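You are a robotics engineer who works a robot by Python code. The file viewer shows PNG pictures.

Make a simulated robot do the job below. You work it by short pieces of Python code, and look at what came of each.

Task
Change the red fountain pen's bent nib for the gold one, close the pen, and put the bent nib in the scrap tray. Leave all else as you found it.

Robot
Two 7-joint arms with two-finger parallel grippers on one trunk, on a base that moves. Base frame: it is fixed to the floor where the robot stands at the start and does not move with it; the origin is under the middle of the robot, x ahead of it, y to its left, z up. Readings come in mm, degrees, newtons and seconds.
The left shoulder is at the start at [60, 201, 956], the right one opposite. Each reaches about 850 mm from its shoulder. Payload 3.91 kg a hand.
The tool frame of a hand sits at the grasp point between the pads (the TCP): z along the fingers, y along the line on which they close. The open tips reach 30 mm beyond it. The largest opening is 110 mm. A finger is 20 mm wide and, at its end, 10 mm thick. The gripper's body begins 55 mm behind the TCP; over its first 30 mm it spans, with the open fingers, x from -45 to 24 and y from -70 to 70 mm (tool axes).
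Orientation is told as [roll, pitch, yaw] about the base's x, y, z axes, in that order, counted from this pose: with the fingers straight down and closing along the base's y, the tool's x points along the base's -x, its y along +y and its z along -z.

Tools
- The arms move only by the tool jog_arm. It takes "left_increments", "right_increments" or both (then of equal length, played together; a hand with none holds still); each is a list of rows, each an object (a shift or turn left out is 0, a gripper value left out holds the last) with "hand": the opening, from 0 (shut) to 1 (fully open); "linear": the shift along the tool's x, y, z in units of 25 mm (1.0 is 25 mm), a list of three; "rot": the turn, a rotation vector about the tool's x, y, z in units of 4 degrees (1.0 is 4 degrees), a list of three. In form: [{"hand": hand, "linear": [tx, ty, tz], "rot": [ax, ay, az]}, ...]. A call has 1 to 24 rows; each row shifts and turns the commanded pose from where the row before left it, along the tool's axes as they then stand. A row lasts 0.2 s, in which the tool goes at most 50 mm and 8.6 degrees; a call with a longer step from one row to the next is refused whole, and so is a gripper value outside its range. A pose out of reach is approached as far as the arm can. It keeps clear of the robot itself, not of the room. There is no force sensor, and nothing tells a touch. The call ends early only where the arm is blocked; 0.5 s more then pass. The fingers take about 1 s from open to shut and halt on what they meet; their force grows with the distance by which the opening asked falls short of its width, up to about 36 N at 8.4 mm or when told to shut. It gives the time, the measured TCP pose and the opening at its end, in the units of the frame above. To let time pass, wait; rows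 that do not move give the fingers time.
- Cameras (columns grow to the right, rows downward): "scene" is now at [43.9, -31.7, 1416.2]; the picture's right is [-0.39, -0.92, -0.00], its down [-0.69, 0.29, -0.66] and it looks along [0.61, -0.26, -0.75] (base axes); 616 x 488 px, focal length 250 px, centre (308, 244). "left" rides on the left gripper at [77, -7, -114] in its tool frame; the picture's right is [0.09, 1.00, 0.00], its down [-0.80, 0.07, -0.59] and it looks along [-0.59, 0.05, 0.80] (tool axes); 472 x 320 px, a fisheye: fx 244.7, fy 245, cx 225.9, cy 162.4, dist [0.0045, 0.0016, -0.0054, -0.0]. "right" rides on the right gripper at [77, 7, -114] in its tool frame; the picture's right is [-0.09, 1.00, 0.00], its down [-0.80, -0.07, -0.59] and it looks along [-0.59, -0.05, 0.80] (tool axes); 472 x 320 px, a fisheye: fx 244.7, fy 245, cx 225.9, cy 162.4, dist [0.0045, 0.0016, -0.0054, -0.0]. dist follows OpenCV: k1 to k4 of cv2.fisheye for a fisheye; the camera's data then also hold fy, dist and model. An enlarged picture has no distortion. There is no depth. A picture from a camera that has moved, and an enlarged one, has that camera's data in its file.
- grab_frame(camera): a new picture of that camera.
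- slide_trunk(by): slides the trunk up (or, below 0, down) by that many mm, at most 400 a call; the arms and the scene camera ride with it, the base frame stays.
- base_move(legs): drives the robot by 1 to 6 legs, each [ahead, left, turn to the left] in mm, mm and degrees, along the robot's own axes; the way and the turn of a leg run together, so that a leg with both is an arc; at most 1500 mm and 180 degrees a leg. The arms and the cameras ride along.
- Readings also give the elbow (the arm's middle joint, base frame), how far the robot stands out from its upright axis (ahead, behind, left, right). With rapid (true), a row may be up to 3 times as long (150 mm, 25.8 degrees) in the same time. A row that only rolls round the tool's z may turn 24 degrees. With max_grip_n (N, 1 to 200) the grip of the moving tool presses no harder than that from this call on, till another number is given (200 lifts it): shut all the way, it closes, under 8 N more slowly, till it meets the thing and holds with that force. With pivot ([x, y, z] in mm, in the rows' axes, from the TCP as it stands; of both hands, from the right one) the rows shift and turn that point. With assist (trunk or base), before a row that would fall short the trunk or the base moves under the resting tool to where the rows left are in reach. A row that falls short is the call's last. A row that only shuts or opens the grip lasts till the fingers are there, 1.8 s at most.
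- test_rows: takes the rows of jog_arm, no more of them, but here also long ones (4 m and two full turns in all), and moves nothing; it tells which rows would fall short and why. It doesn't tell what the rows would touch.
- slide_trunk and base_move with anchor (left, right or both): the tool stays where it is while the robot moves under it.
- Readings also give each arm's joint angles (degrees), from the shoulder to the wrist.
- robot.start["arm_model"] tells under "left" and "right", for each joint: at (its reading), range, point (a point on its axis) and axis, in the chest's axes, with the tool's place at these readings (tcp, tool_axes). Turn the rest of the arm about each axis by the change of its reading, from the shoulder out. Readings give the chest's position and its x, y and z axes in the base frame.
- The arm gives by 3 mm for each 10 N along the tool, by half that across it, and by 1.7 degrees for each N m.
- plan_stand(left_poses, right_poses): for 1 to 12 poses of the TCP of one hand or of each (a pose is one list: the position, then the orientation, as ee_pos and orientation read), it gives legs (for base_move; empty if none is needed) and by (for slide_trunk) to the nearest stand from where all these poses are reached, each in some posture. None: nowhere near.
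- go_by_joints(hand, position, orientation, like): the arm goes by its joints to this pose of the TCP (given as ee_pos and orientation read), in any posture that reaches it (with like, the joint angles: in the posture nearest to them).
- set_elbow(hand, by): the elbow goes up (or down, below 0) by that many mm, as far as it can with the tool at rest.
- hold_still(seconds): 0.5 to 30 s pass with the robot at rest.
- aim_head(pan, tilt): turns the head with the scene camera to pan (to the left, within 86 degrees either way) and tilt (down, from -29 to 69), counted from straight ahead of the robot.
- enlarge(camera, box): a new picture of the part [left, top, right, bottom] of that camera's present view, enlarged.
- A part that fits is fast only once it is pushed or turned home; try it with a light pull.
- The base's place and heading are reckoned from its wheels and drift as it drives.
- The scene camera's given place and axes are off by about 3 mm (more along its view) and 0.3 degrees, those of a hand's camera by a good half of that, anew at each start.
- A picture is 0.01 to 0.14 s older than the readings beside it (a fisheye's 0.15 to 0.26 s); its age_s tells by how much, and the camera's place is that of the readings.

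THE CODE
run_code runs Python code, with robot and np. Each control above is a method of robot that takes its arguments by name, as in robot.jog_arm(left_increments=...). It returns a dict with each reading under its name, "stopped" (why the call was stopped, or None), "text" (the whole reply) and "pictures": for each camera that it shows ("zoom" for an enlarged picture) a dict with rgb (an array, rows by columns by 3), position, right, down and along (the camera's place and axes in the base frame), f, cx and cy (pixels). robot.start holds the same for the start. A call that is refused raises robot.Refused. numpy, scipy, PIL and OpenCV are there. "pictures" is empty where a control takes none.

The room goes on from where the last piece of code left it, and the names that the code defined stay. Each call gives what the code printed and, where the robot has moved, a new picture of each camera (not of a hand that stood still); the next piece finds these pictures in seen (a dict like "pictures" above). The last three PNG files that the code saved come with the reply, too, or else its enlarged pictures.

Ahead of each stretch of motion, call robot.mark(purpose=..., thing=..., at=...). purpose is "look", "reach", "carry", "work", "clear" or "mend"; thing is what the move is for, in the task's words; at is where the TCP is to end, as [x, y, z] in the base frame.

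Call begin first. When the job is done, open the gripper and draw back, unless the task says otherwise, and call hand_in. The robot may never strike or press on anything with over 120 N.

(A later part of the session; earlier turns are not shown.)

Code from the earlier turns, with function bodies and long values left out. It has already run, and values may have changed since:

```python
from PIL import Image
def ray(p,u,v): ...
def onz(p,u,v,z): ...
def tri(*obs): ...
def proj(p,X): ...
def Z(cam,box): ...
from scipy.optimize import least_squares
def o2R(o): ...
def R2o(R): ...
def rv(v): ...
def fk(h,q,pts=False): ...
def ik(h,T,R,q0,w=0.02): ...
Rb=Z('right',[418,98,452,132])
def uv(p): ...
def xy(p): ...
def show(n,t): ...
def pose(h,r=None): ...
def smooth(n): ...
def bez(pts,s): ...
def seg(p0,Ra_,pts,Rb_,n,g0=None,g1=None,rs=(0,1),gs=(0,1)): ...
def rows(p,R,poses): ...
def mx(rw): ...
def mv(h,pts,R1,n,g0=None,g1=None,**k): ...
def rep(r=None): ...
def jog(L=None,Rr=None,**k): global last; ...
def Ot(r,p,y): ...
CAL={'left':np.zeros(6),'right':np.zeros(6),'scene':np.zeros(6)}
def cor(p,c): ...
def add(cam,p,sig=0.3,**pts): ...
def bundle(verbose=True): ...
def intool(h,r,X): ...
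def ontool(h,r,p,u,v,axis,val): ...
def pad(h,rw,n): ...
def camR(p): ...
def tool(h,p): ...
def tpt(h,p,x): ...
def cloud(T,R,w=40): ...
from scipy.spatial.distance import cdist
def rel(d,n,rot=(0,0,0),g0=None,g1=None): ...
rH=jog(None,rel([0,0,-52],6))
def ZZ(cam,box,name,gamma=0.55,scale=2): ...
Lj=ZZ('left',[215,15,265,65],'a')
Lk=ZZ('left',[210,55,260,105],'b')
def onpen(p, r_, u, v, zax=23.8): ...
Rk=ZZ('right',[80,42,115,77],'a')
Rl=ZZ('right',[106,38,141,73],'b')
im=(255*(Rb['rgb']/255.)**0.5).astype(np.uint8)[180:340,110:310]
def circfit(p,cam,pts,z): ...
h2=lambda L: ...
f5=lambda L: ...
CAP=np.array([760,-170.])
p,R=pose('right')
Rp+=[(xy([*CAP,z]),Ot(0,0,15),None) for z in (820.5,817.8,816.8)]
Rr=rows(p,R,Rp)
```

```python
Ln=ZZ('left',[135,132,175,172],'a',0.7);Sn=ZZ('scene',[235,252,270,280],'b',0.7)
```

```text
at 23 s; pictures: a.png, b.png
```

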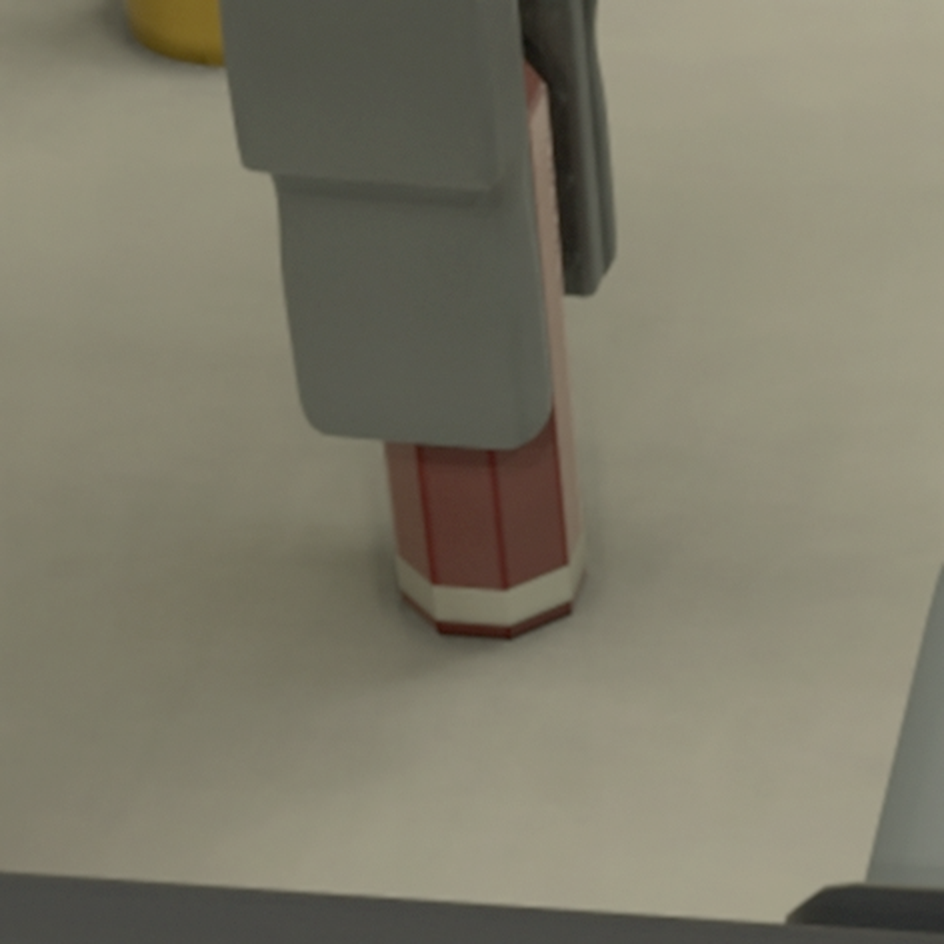

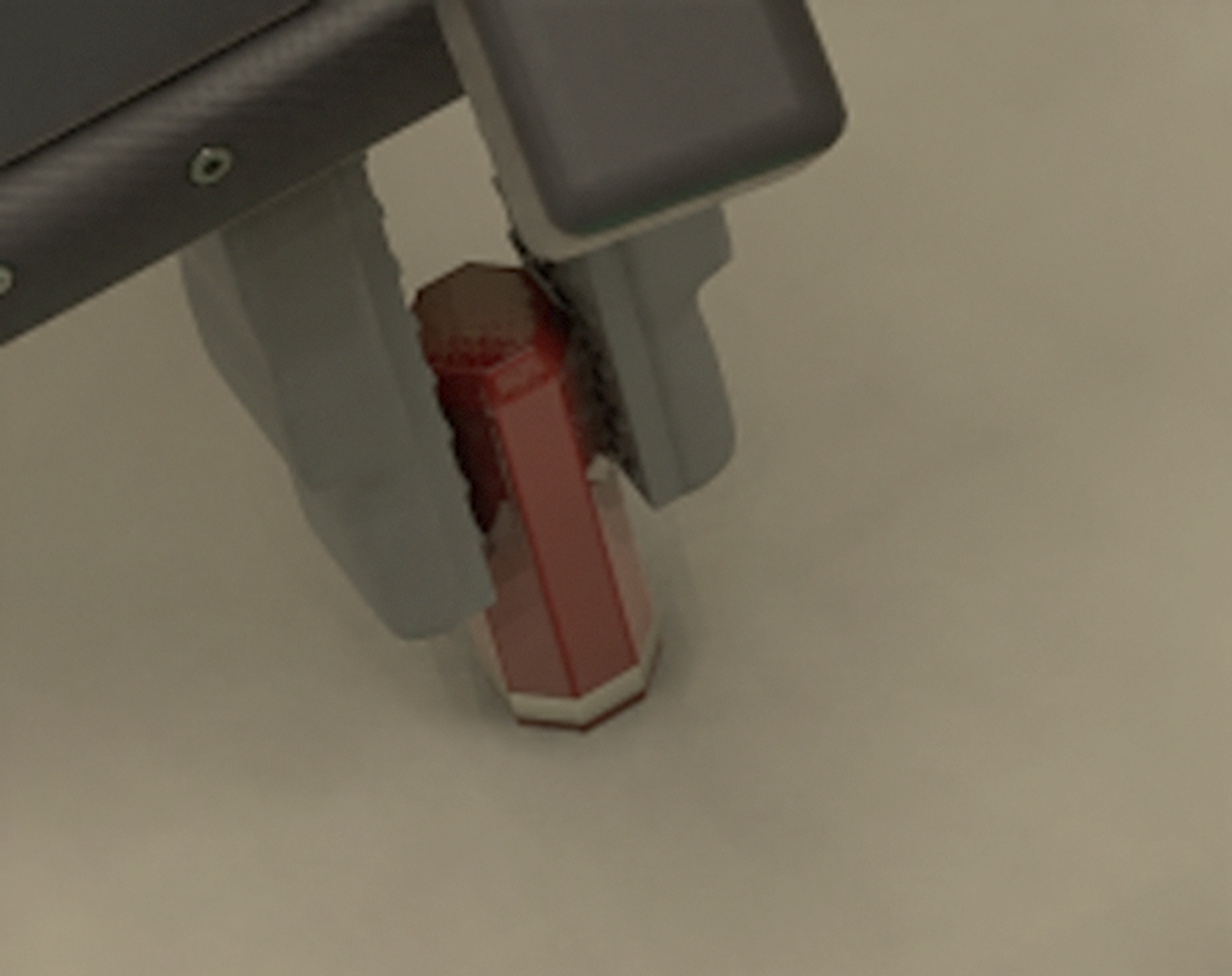

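```python
CAPPOSE=pose('right')
p,R=pose('right')
robot.mark(purpose='clear',thing='pen cap',at=[float(x) for x in p+[0,0,45]])
jog(None,[{'linear':[0,0,0.9/25]},{'hand':32/110},{}]);
Ro=Z('right',[190,70,270,165])
```

```text
t 25.2 stopped None
left uv [627.8  -38.71 893.  ] ori(t) [-130.1   89.8  -25.2] w 15.1 q [36.8, 39.6, 20.9, 124.7, 74.5, 60.8, 15.8]
right uv [ 760.86 -170.66  816.6 ] ori(t) [-0.1  0.  15.3] w 31.8 q [-19.8, 50.8, 0.0, 80.1, -22.6, 58.1, 18.1]
at 25 s; pictures: scene, right, left, 076_zoom.png
```

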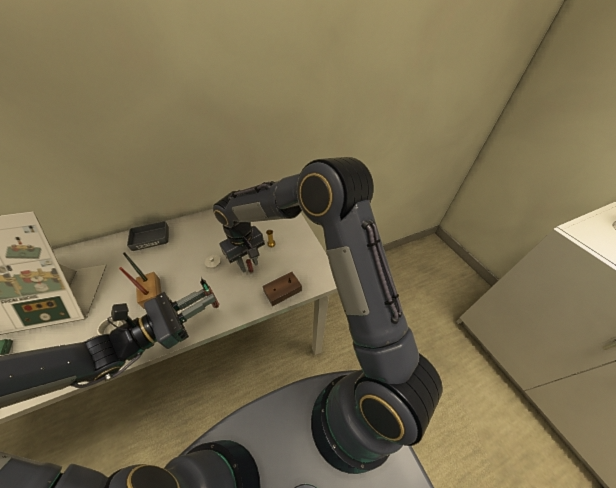

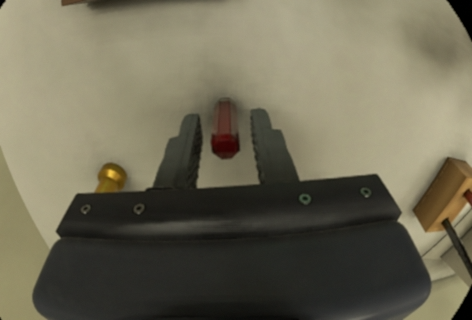

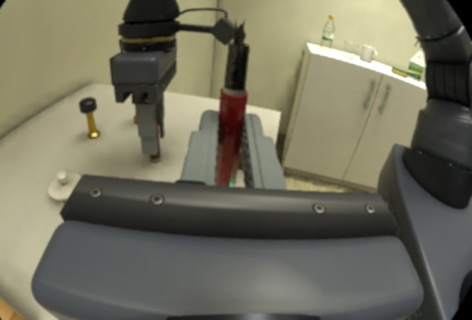

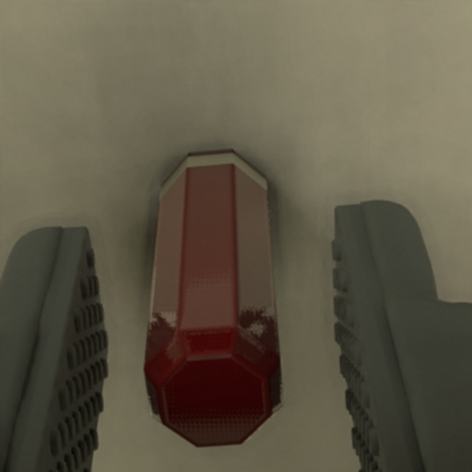

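```python
CAPPOSE=pose('right')
p,R=pose('right')
AX=np.array([634.8,-61.3])
Rp=[(p+[0,0,12],R,None),(p+[0,0,32],R,None)]+seg(p+[0,0,32],R,[xy([760,-170,1040]),xy([670,-95,1040]),xy([*AX,1008])],Ot(0,0,-105),20,32,28)
Rr=rows(p,R,Rp);print(mx(Rr))
TLw,RLw=pose('left')
Lc_=np.r_[cloud(TLw,RLw,16),[TLw+RLw@[x,0,24] for x in range(-58,70,6)]]
print([int(cdist(Lc_,cloud(b_[0],b_[1],30)).min()) for b_ in Rp]);print([int(b_[0][2]) for b_ in Rp])
print(robot.test_rows(right_increments=Rr)['text'])
```

```text
(np.float64(20.6), np.float64(7.5))
[77, 77, 83, 92, 92, 93, 99, 108, 119, 124, 116, 105, 90, 77, 64, 52, 42, 34, 29, 28, 28, 29]
[828, 848, 864, 883, 902, 923, 942, 961, 977, 991, 1003, 1012, 1018, 1022, 1023, 1023, 1022, 1019, 1016, 1013, 1010, 1007]
every row is in reach
at 25 s; pictures: scene
```

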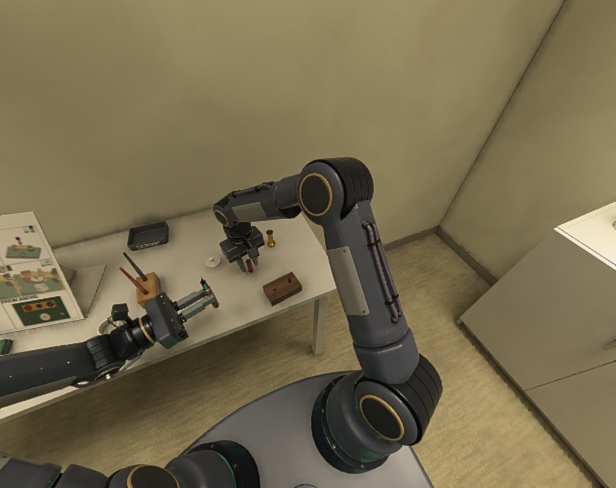

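```python
robot.mark(purpose='reach',thing='grip section of the pen',at=[float(x) for x in xy([*AX,1008])])
rJ=jog(None,Rr)
Rn=ZZ('right',[195,70,265,140],'a',0.7);Lo=ZZ('left',[190,0,290,100],'b',0.7)
```

```text
t 30.2 stopped None
left uv [627.83 -38.49 893.  ] ori(t) [-105.1   90.     0. ] w 15.1 q [36.8, 39.7, 20.9, 124.7, 74.5, 60.8, 15.8]
right uv [ 634.81  -59.15 1008.2 ] ori(t) [   0.2    0.2 -105.2] w 28.8 q [-58.1, 36.6, -21.6, 78.6, -3.0, 79.1, 145.0]
at 30 s; pictures: scene, right, left, a.png, b.png
```

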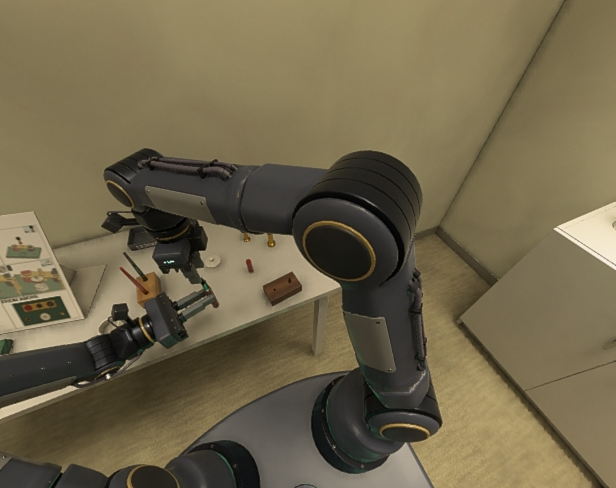

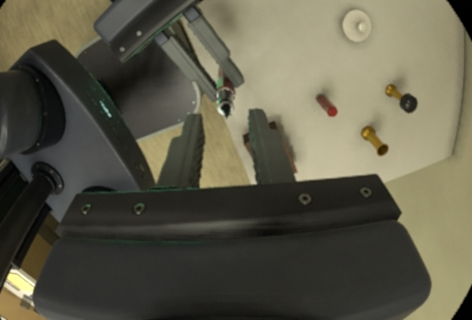

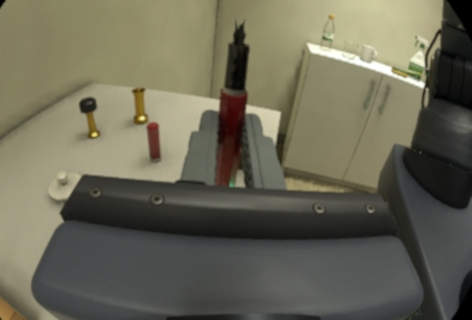

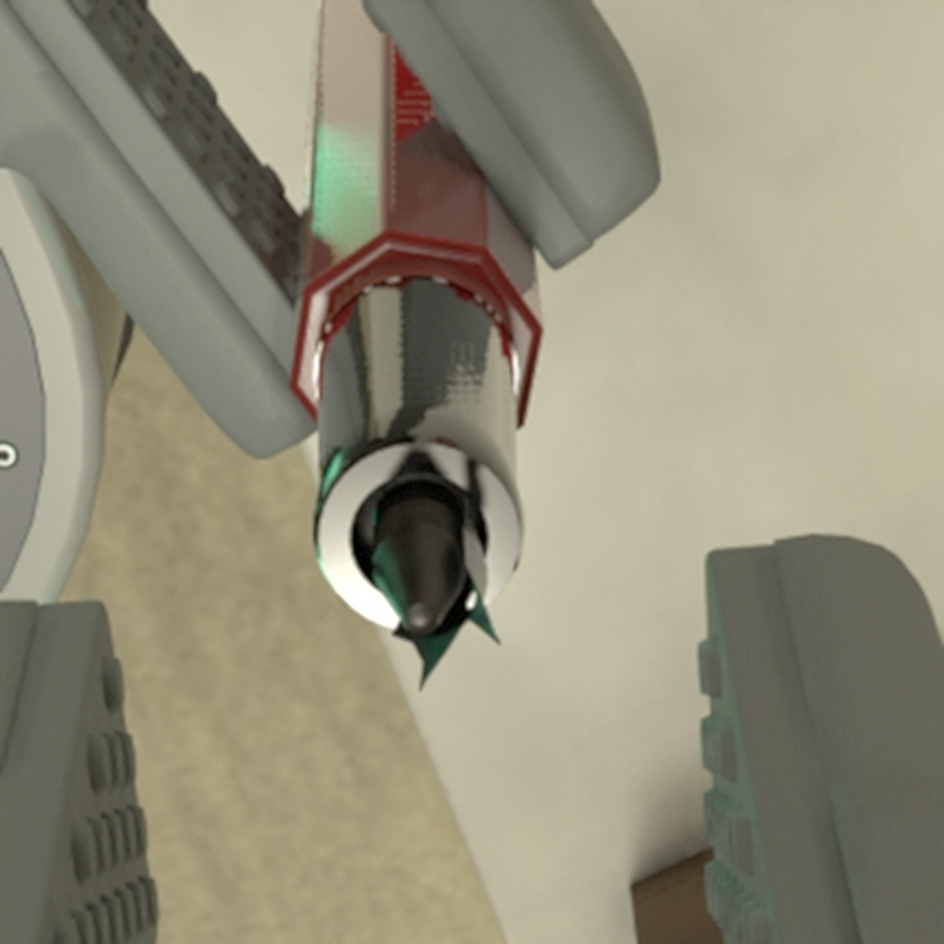

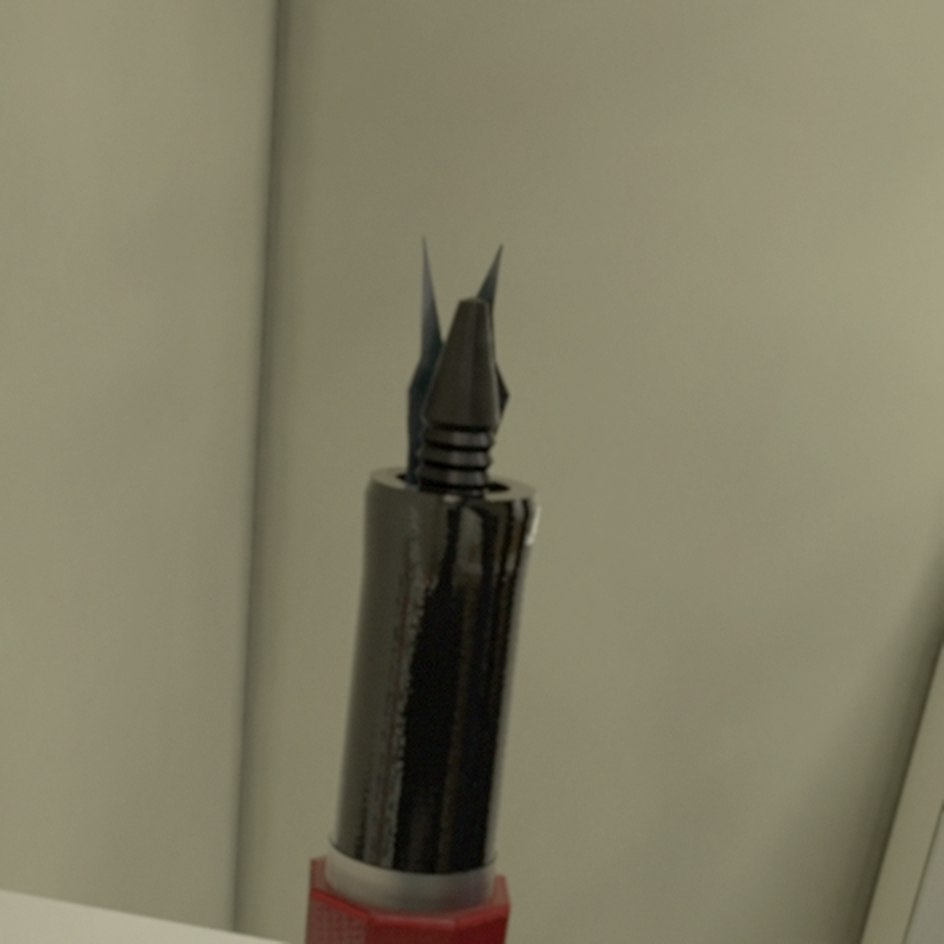

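```python
def tray_(h,p,u,v):
    q=cor(p,CAL[h]);o,d=ray(q,u,v);T,R=tool(h,p);return R.T@(o-T),R.T@d
def inT(h,p,u,v,axis,val):
    o,d=tray_(h,p,u,v);return o+d*(val-o[axis])/d[axis]
def circT(h,p,pts,z):
    X=np.array([inT(h,p,u,v,2,z)[:2] for u,v in pts])
    A=np.c_[2*X,np.ones(len(X))];s=np.linalg.lstsq(A,(X**2).sum(1),rcond=None)[0];r=np.sqrt(s[2]+s[0]**2+s[1]**2)
    return s[:2],round(2*r,2),round(float(np.std(np.linalg.norm(X-s[:2],axis=1))),2)
def projT(h,p,x):
    T,R=tool(h,p);return proj(cor(p,CAL[h]),T+R@np.array(x,float))
print(circT('right',Rn,h2([(317,535),(345,468),(415,441),(490,470),(520,540),(505,585),(345,600),(385,626)]),60.4))
print(circT('right',Rn,h2([(351,535),(370,495),(418,474),(468,497),(487,540),(365,575)]),60.4))
print(circT('right',Rn,h2([(293,386),(304,292),(388,235),(487,248),(541,327),(524,420)]),60.4+28.8))
TR,RR=pose('right');TL,RL=pose('left')
print(RR.T@(TL+RL@[54.8,-0.15,23.8]-TR),RR.T@RL[:,0]*100)
```

```text
(array([-2.08, -0.25]), np.float64(12.2), 0.05)
(array([-2.15, -0.21]), np.float64(8.1), 0.05)
(array([-1.88, -0.33]), np.float64(17.28), 0.09)
[-2.58 -0.23 60.39] [   0.35    0.35 -100.  ]
at 30 s; pictures: none, as the robot has not moved
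```

```python
robot.mark(purpose='reach',thing='grip section of the pen',at=[float(x) for x in TR+RR@[-2.1,-0.25,47]])
Rr=rel([-2.1,-0.25,12],2)+rel([0,0,35],4,g0=28,g1=22)+[{'hand':0}]
rK=jog(None,Rr)
Rp_=ZZ('right',[195,90,265,160],'a',0.7);Lp_=ZZ('left',[200,40,270,110],'b',0.7)
```

```text
t 32.5 stopped None
left uv [627.61 -38.47 893.  ] ori(t) [-130.9   89.8  -25.9] w 15.1 q [36.8, 39.7, 20.9, 124.7, 74.4, 60.8, 15.8]
right uv [633.17 -61.66 961.  ] ori(t) [   0.2   -0.2 -105.2] w 12.2 q [-57.2, 38.2, -21.7, 84.9, -2.7, 71.5, 144.7]
at 33 s; pictures: scene, right, left, a.png, b.png
```

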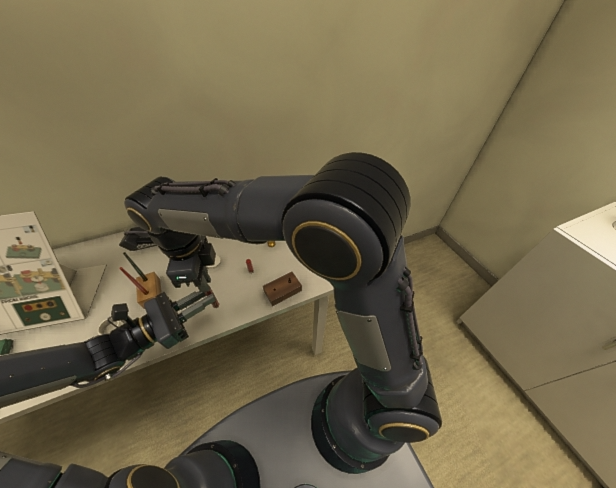

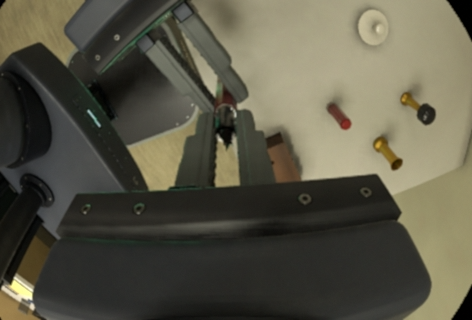

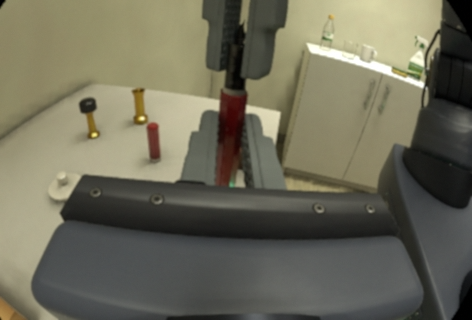

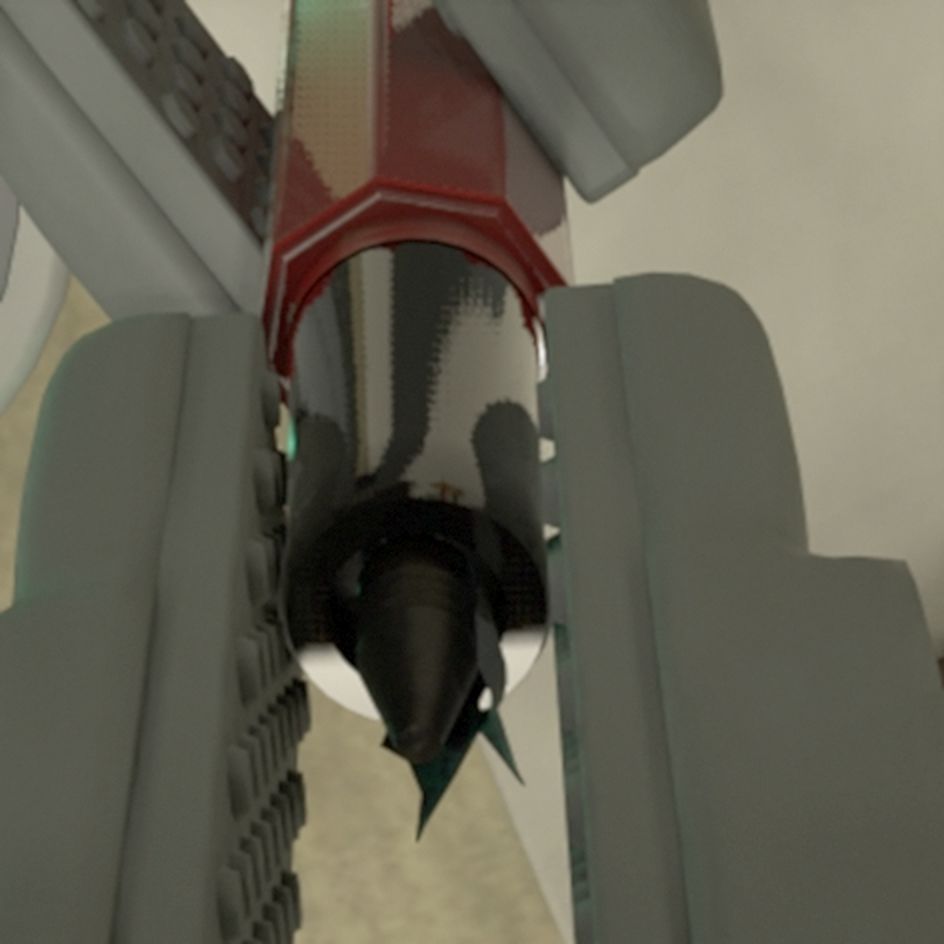

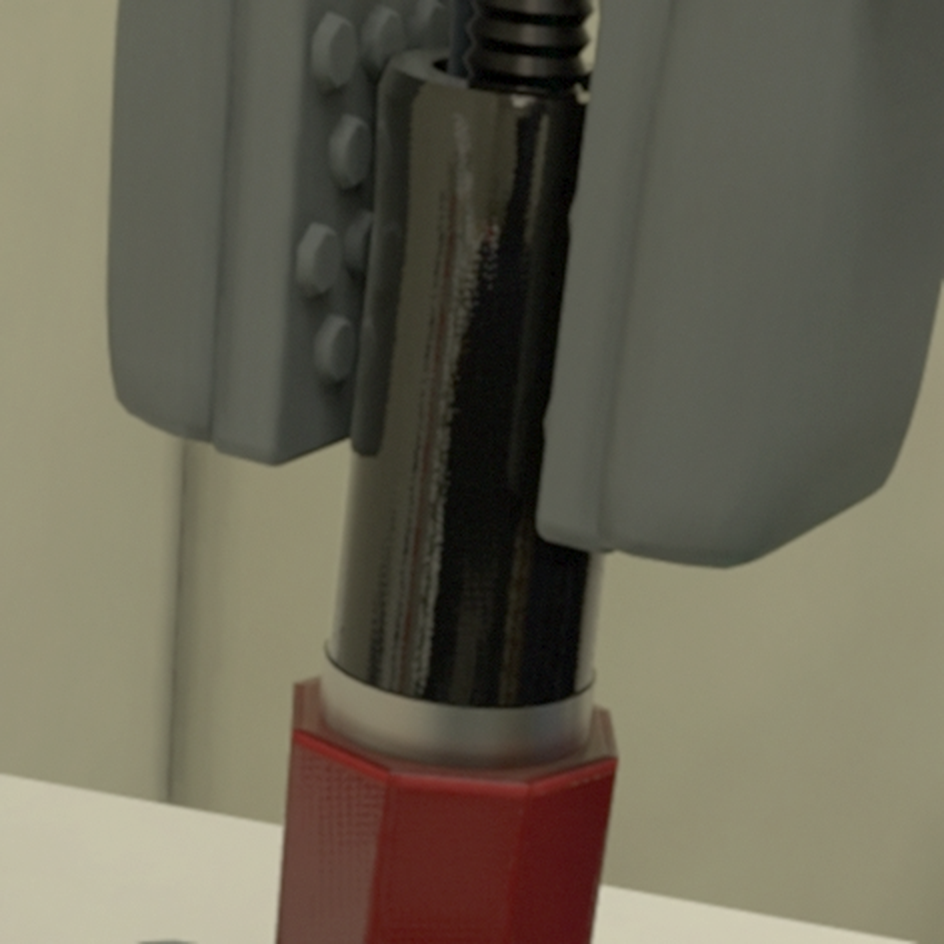

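```python
print(circT('right',Rp_,h2([(284,605),(300,552),(345,515),(415,498),(500,523),(548,605),(530,670),(325,695),(375,719)]),13.2))
robot.mark(purpose='work',thing='grip section of the pen',at=[float(x) for x in pose('right')[0]])
rL=jog(None,[{'rot':[0,0,-a/4]} for a in (10,20,20,20,20)])
Rq=ZZ('right',[195,90,265,160],'a',0.7);Lq=ZZ('left',[200,40,270,110],'b',0.7)
```

```text
(array([ 1.93, -0.01]), np.float64(12.0), 0.05)
t 33.9 stopped None
left uv [626.34 -38.5  893.8 ] ori(t) [-107.7   89.6   -3.1] w 15.1 q [36.8, 39.7, 20.9, 124.7, 74.2, 60.8, 15.6]
right uv [634.96 -62.18 961.9 ] ori(t) [  0.3  -0.6 -15. ] w 12.2 q [-43.9, 36.4, -1.3, 85.1, -14.9, 72.3, 63.9]
at 34 s; pictures: scene, right, left, a.png, b.png
```

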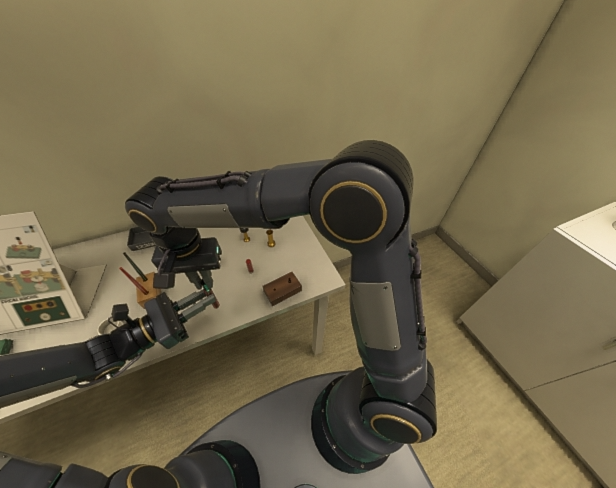

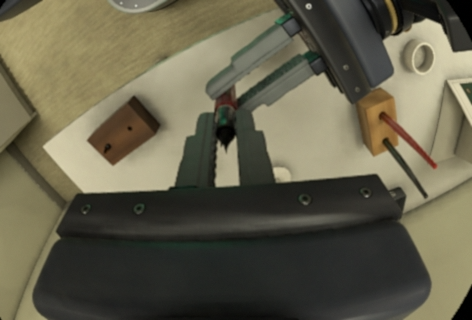

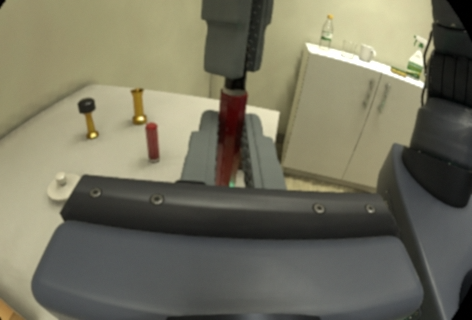

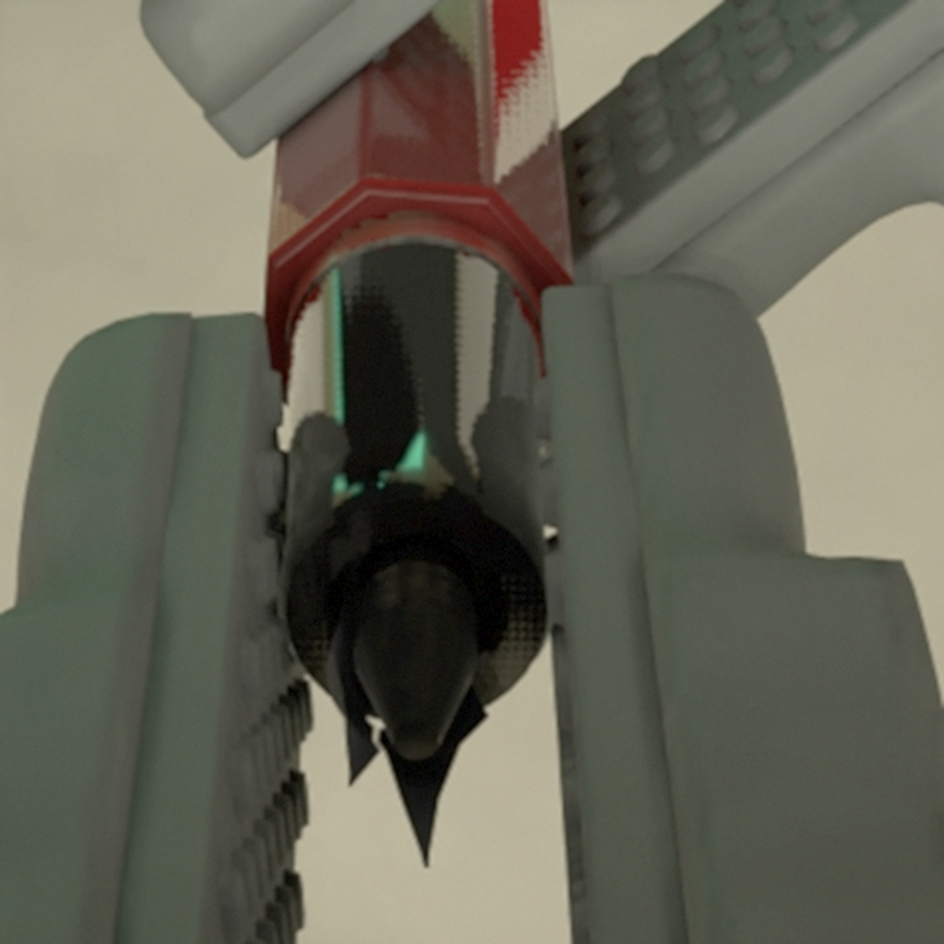

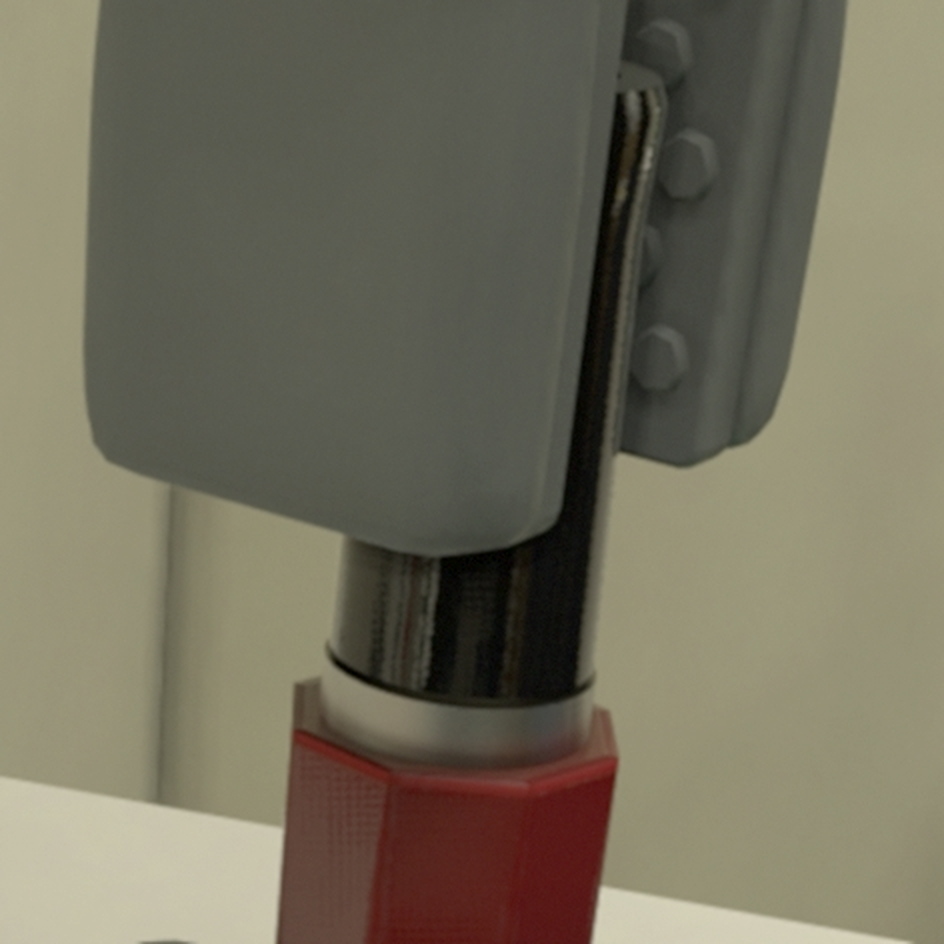

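```python
def relfit(Rimg,rpts,Limg,lpts,r_,verbose=True):
    # rpts: [(point in left tool,u,v)] seen by right camera; lpts: [(point in right tool,u,v)] seen by left camera
    TR,RR=pose('right',r_);TL,RL=pose('left',r_);t0=RL.T@(TR-TL);Q0=RL.T@RR
    def f(x):
        t=t0+x[:3];Q=rv(x[3:])@Q0;res=[]
        for X,u,v in rpts:
            o,d=tray_('right',Rimg,u,v);e=Q.T@(np.array(X)-t)-o;res+=list((e-d*(e@d))/0.15)
        for X,u,v in lpts:
            o,d=tray_('left',Limg,u,v);e=t+Q@np.array(X)-o;res+=list((e-d*(e@d))/0.3)
        return np.r_[res,x[:3]/1.0,x[3:]/0.25]
    s=least_squares(f,np.zeros(6))
    if verbose: print('corr',s.x,'maxres',np.abs(s.fun).max())
    return t0+s.x[:3],rv(s.x[3:])@Q0
PC=np.array([0,-0.1,23.8])
def octv(k,x=26.0,r=8.66): a=np.radians(22.5+45*k);return PC+[x,r*np.cos(a),r*np.sin(a)]
for img,r_ in ((Rp_,rK),(Rq,rL)):
    TR,RR=pose('right',r_);TL,RL=pose('left',r_)
    print([(k,(2*projT('right',img,RR.T@(TL+RL@octv(k)-TR))).round()) for k in range(8)])
for img,r_ in ((Lp_,rK),(Lq,rL)):
    TR,RR=pose('right',r_);TL,RL=pose('left',r_)
    print([((a,b),(2*projT('left',img,RL.T@(TR+RR@[a*9.8,b*7,30]-TL))).round()) for a in(-1,1) for b in(-1,1)])
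print(onpen(Lp_,0,460/2,703/2,17.1),onpen(Lq,0,460/2,696/2,17.1))
```

```text
[(0, array([339., 484.])), (1, array([459., 503.])), (2, array([560., 440.])), (3, array([585., 328.])), (4, array([515., 231.])), (5, array([388., 210.])), (6, array([285., 279.])), (7, array([266., 393.]))]
[(0, array([268., 231.])), (1, array([248., 347.])), (2, array([321., 440.])), (3, array([442., 459.])), (4, array([545., 396.])), (5, array([571., 283.])), (6, array([501., 183.])), (7, array([373., 161.]))]
[((-1, -1), array([713., 465.])), ((-1, 1), array([461., 404.])), ((1, -1), array([531., 554.])), ((1, 1), array([258., 483.]))]
[((-1, -1), array([315., 389.])), ((-1, 1), array([165., 441.])), ((1, -1), array([668., 475.])), ((1, 1), array([539., 538.]))]
[29.36 -0.37 17.1 ] [29.69 -0.41 17.1 ]
at 34 s; pictures: none, as the robot has not moved
```

```python
def hv(L): return [(X,u/2,v/2) for X,u,v in L]
def axis_in_right(t,Q,xs=(26,54.8)):
    return [Q.T@(PC+[x,0,0]-t) for x in xs]
t,Q=relfit(Rp_,hv([(octv(6),272,255),(octv(5),378,180),(octv(4),503,199),(octv(3),566,288)]),Lp_,hv([([9.8,7,30],272,465),([9.8,-7,30],538,540)]),rK)
print(t,axis_in_right(t,Q))
t,Q=relfit(Rq,hv([(octv(0),270,260),(octv(7),366,178),(octv(6),493,187),(octv(5),571,278)]),Lq,hv([([9.8,7,30],556,527),([9.8,-7,30],688,467)]),rL)
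print(t,axis_in_right(t,Q))
```

```text
corr [ 0.35  0.45  1.55 -0.18  0.18  0.11] maxres 2.738723894724539
[68.3   0.9  25.55] [array([ 2.21, -0.16, 42.29]), array([ 2.08, -0.07, 13.49])]
corr [ 0.64  0.82 -0.39 -0.69 -0.22  0.14] maxres 5.092972322953055
[68.67 -2.01 24.84] [array([ 2.34, -0.42, 42.66]), array([ 2.23, -0.18, 13.86])]
at 34 s; pictures: none, as the robot has not moved
```

```python
PIV=[2.1,-0.15,0]
Rr=[{'linear':[-2.1/25,2.1/25,-0.4/25],'rot':[0,0,0]}]+[{'linear':[0,0,-0.14/25],'rot':[0,0,-a/4]} for a in [12]+[22]*9]
try:
    print(robot.test_rows(right_increments=Rr,pivot=PIV)['text'])
except Exception as e: print(e)
robot.mark(purpose='work',thing='grip section of the pen',at=[float(x) for x in pose('right')[0]+[0,0,1.8]])
rM=jog(None,Rr,pivot=PIV)
Rs=ZZ('right',[195,90,265,160],'a',0.7);Ls=ZZ('left',[200,40,270,110],'b',0.7)
```

```text
every row is in reach
t 36.6 stopped None
left uv [626.96 -37.   893.3 ] ori(t) [-131.6   89.7  -26.7] w 15.1 q [36.9, 39.8, 20.8, 124.7, 74.3, 60.9, 15.5]
right uv [632.29 -60.7  962.5 ] ori(t) [  -0.1    0.4 -165. ] w 12.2 q [-15.6, 43.8, 44.3, 85.1, -40.8, 82.6, -126.6]
at 37 s; pictures: scene, right, left, a.png, b.png
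```

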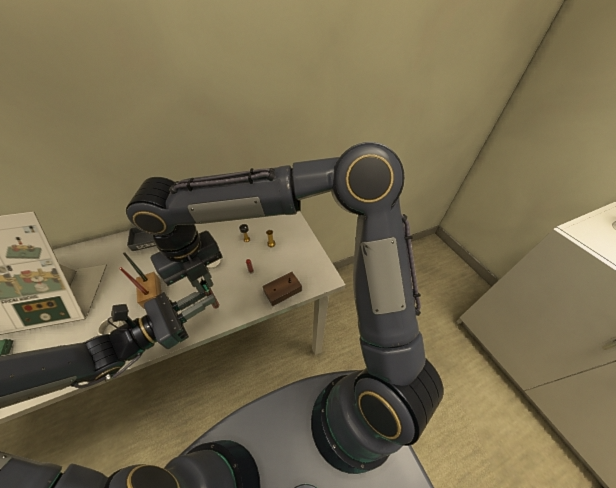

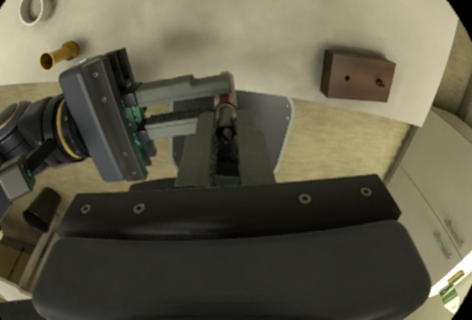

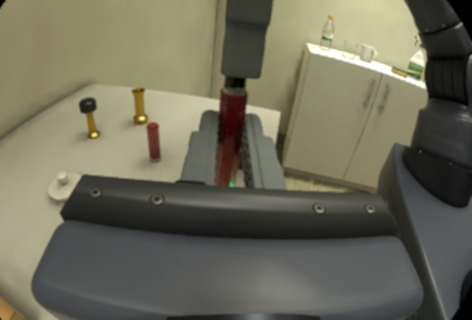

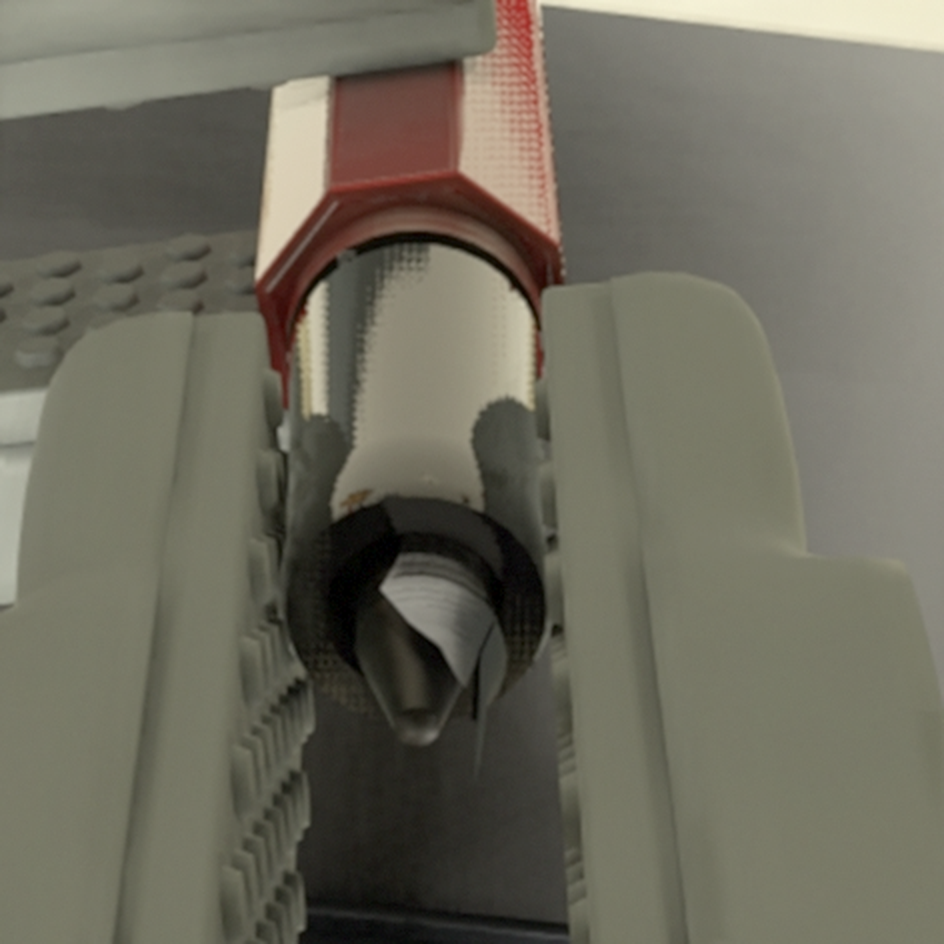

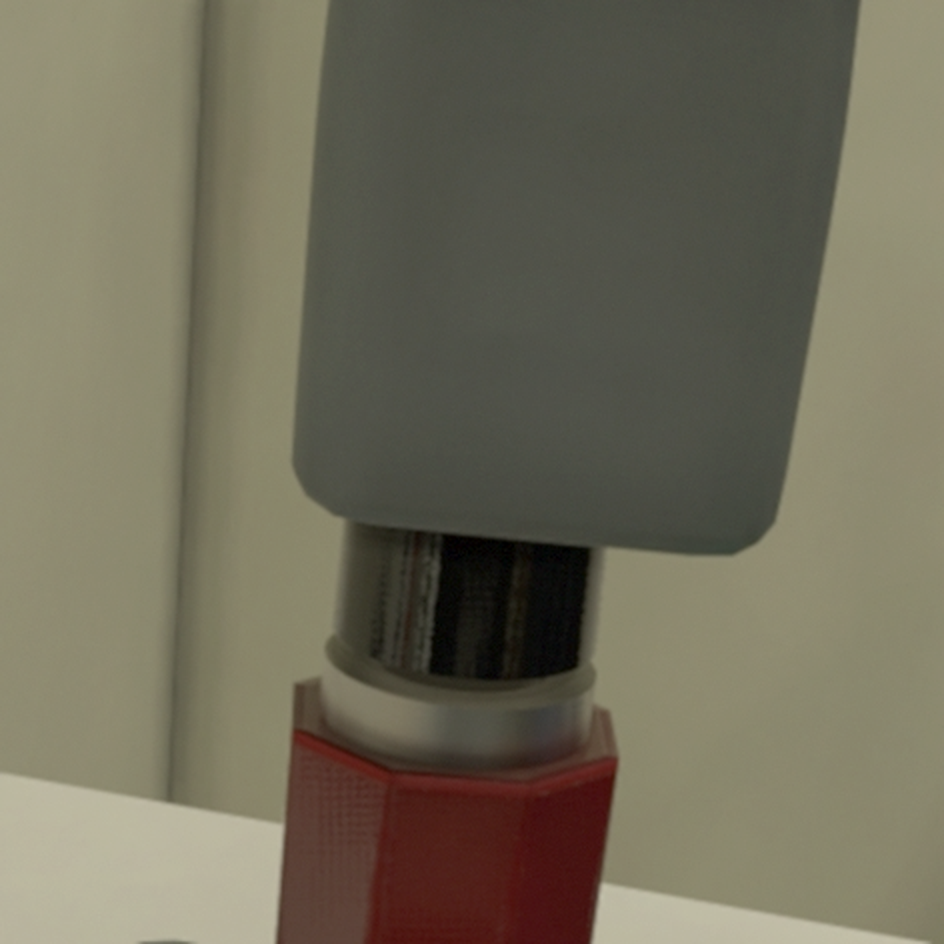

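```python
print(onpen(Ls,0,460/2,677/2,17.1))
rN=jog(None,[{'linear':[0,0,-1.2/25],'rot':[0,0,-15/4]}]*2,pivot=PIV)
Lt_=ZZ('left',[200,40,270,110],'b',0.7)
```

```text
[30.58 -0.51 17.1 ]
t 37.5 stopped None
left uv [627.1  -37.37 893.2 ] ori(t) [-153.2   89.6  -48.2] w 15.1 q [36.9, 39.8, 20.9, 124.7, 74.5, 61.0, 15.6]
right uv [632.52 -62.22 963.9 ] ori(t) [   0.1    0.2 -135. ] w 12.2 q [-12.7, 45.9, 49.9, 84.9, -44.3, 85.2, -154.4]
at 37 s; pictures: scene, right, left, b.png
```

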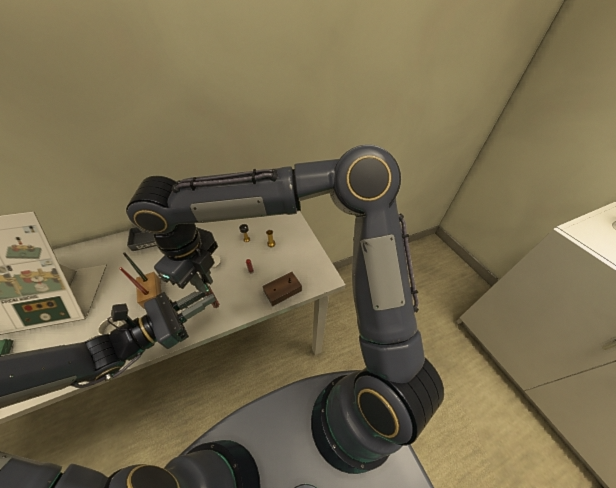

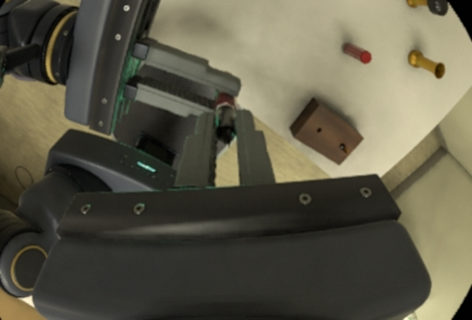

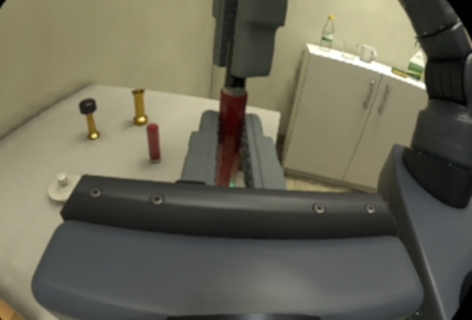

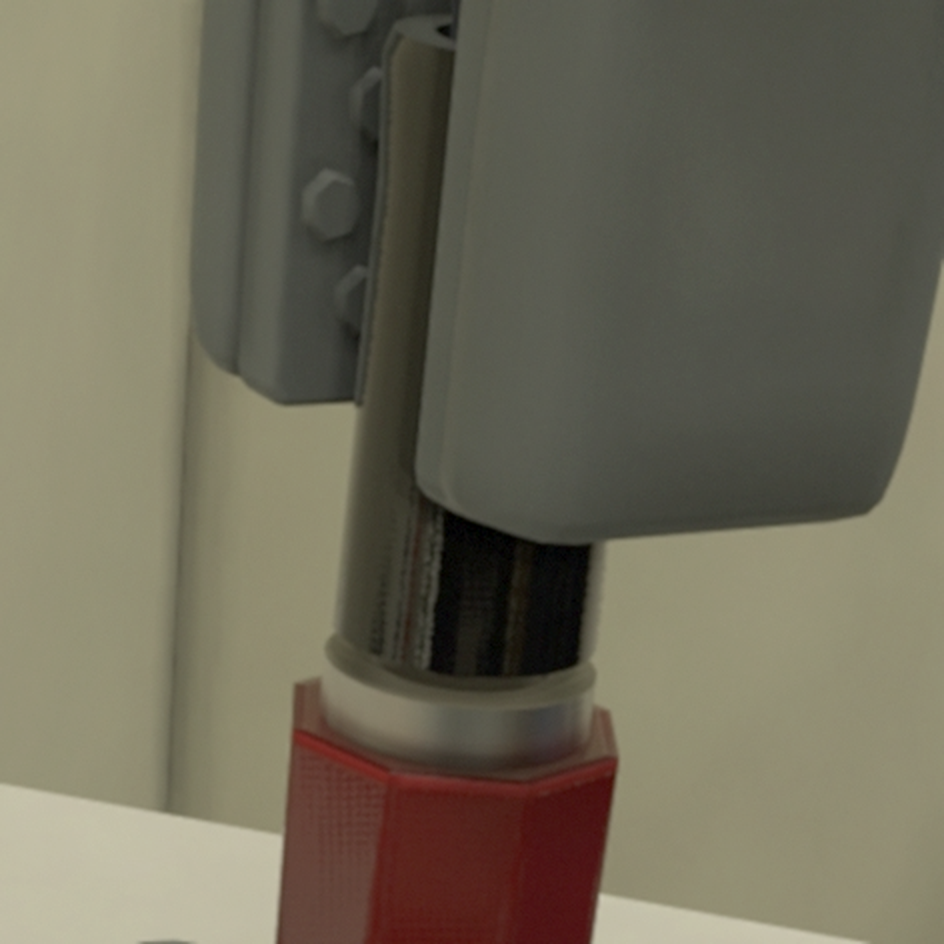

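```python
robot.mark(purpose='work',thing='grip section of the pen',at=[float(x) for x in xy([633.8,-59.8,962.5])])
Rr=[{'hand':24/110},{'linear':[2.1/25,-0.15/25,2.2/25],'rot':[0,0,8/4]}]+[{'rot':[0,0,23/4]}]*14
rO=jog(None,Rr)
Ru=ZZ('right',[195,90,265,160],'a',0.7);Lu=ZZ('left',[200,40,270,110],'b',0.7)
```

```text
t 41.5 stopped None
left uv [628.76 -37.83 894.3 ] ori(t) [-137.4   89.9  -32.4] w 15.1 q [36.8, 39.7, 20.9, 124.7, 74.5, 60.7, 15.8]
right uv [633.68 -60.41 962.4 ] ori(t) [   0.2   -0.1 -105.2] w 24.3 q [-56.5, 38.4, -20.5, 84.4, -3.2, 71.8, 145.3]
at 42 s; pictures: scene, right, left, a.png, b.png
```

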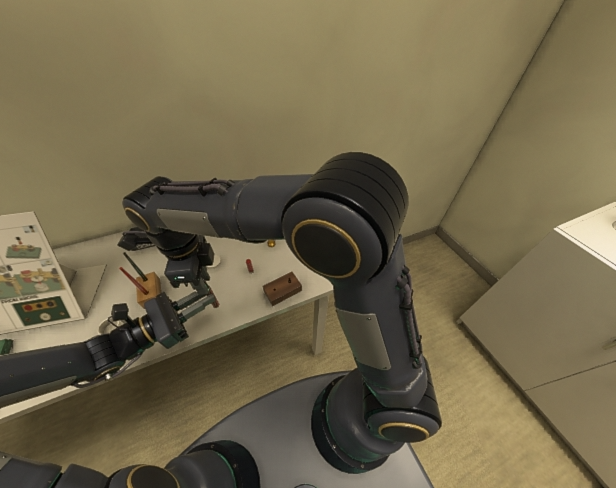

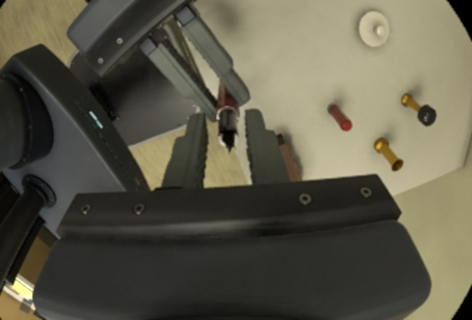

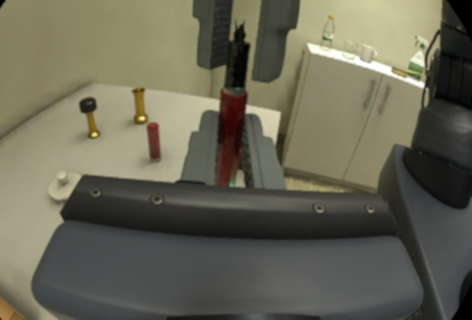

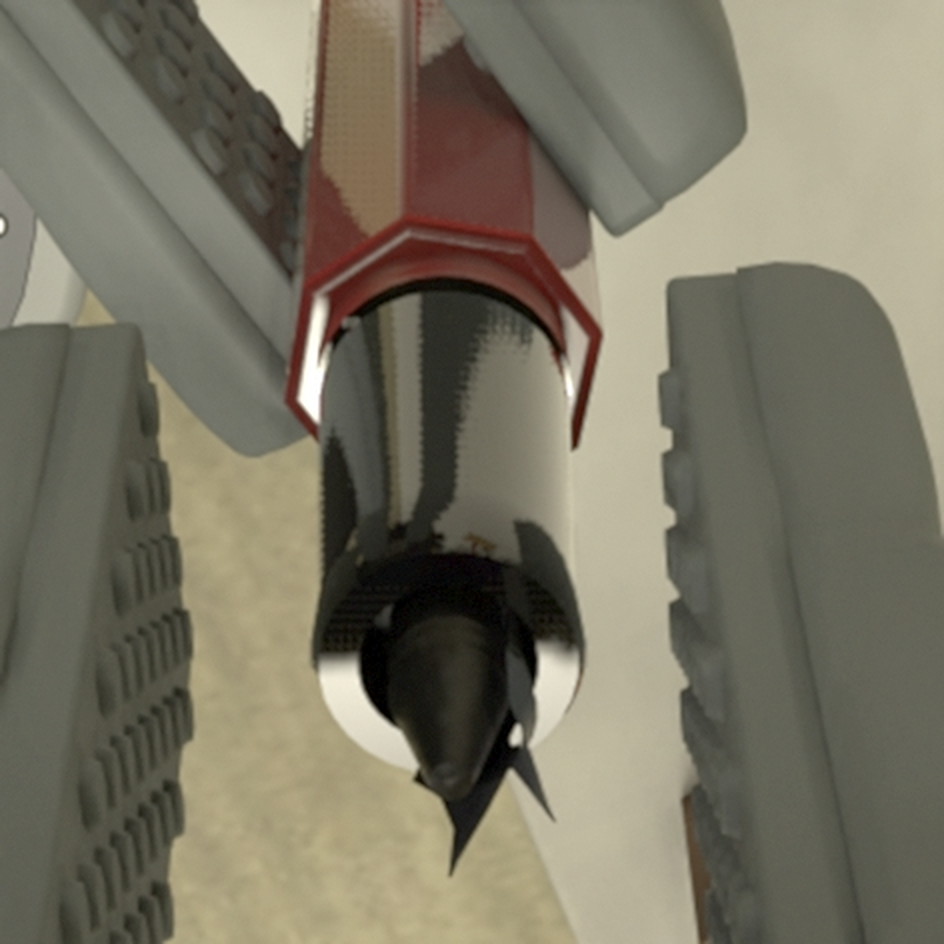

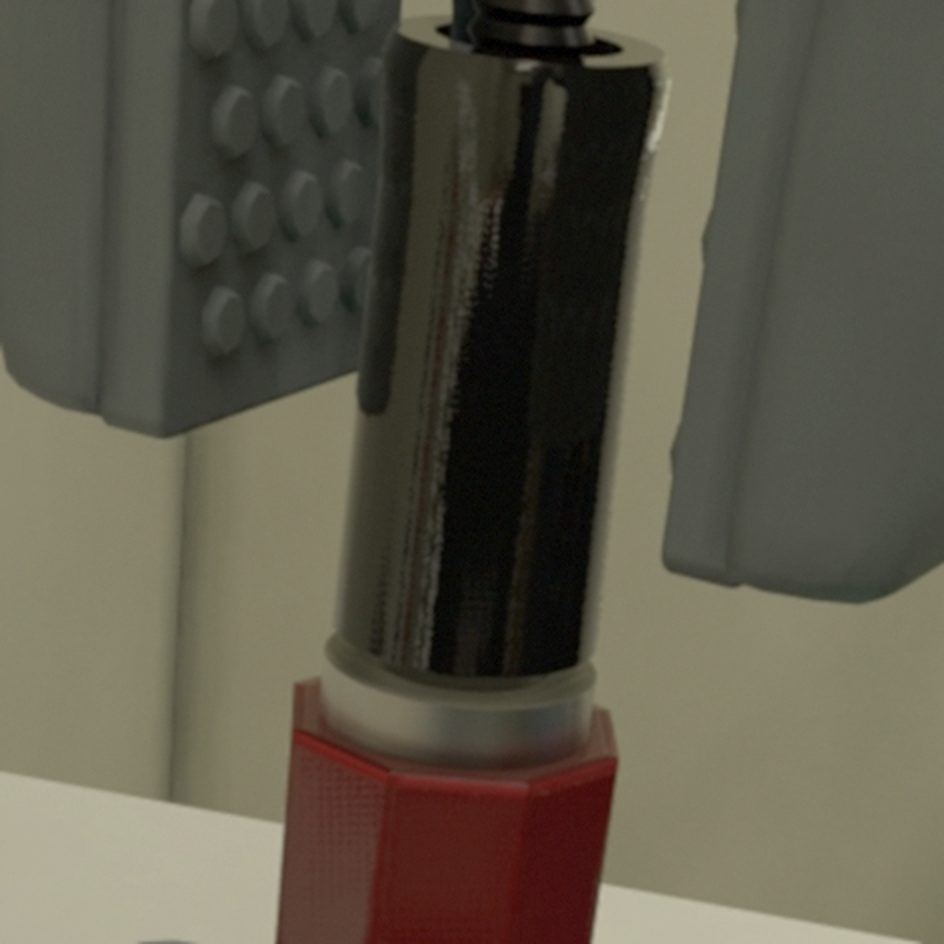

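```python
t,Q=relfit(Ru,hv([(octv(7),286,402),(octv(6),302,289),(octv(5),408,216),(octv(4),533,236),(octv(3),602,332),(octv(2),578,447)]),Lu,hv([([9.8,13.05,30],162,437),([9.8,-13.05,30],665,565)]),rO)
print(t,axis_in_right(t,Q))
```

```text
corr [ 0.93 -0.12 -0.37 -0.12 -0.09  0.07] maxres 1.3052444810531199
[69.   0.9 22.8] [array([-0.39,  1.27, 43.  ]), array([-0.37,  1.33, 14.2 ])]
at 42 s; pictures: none, as the robot has not moved
```

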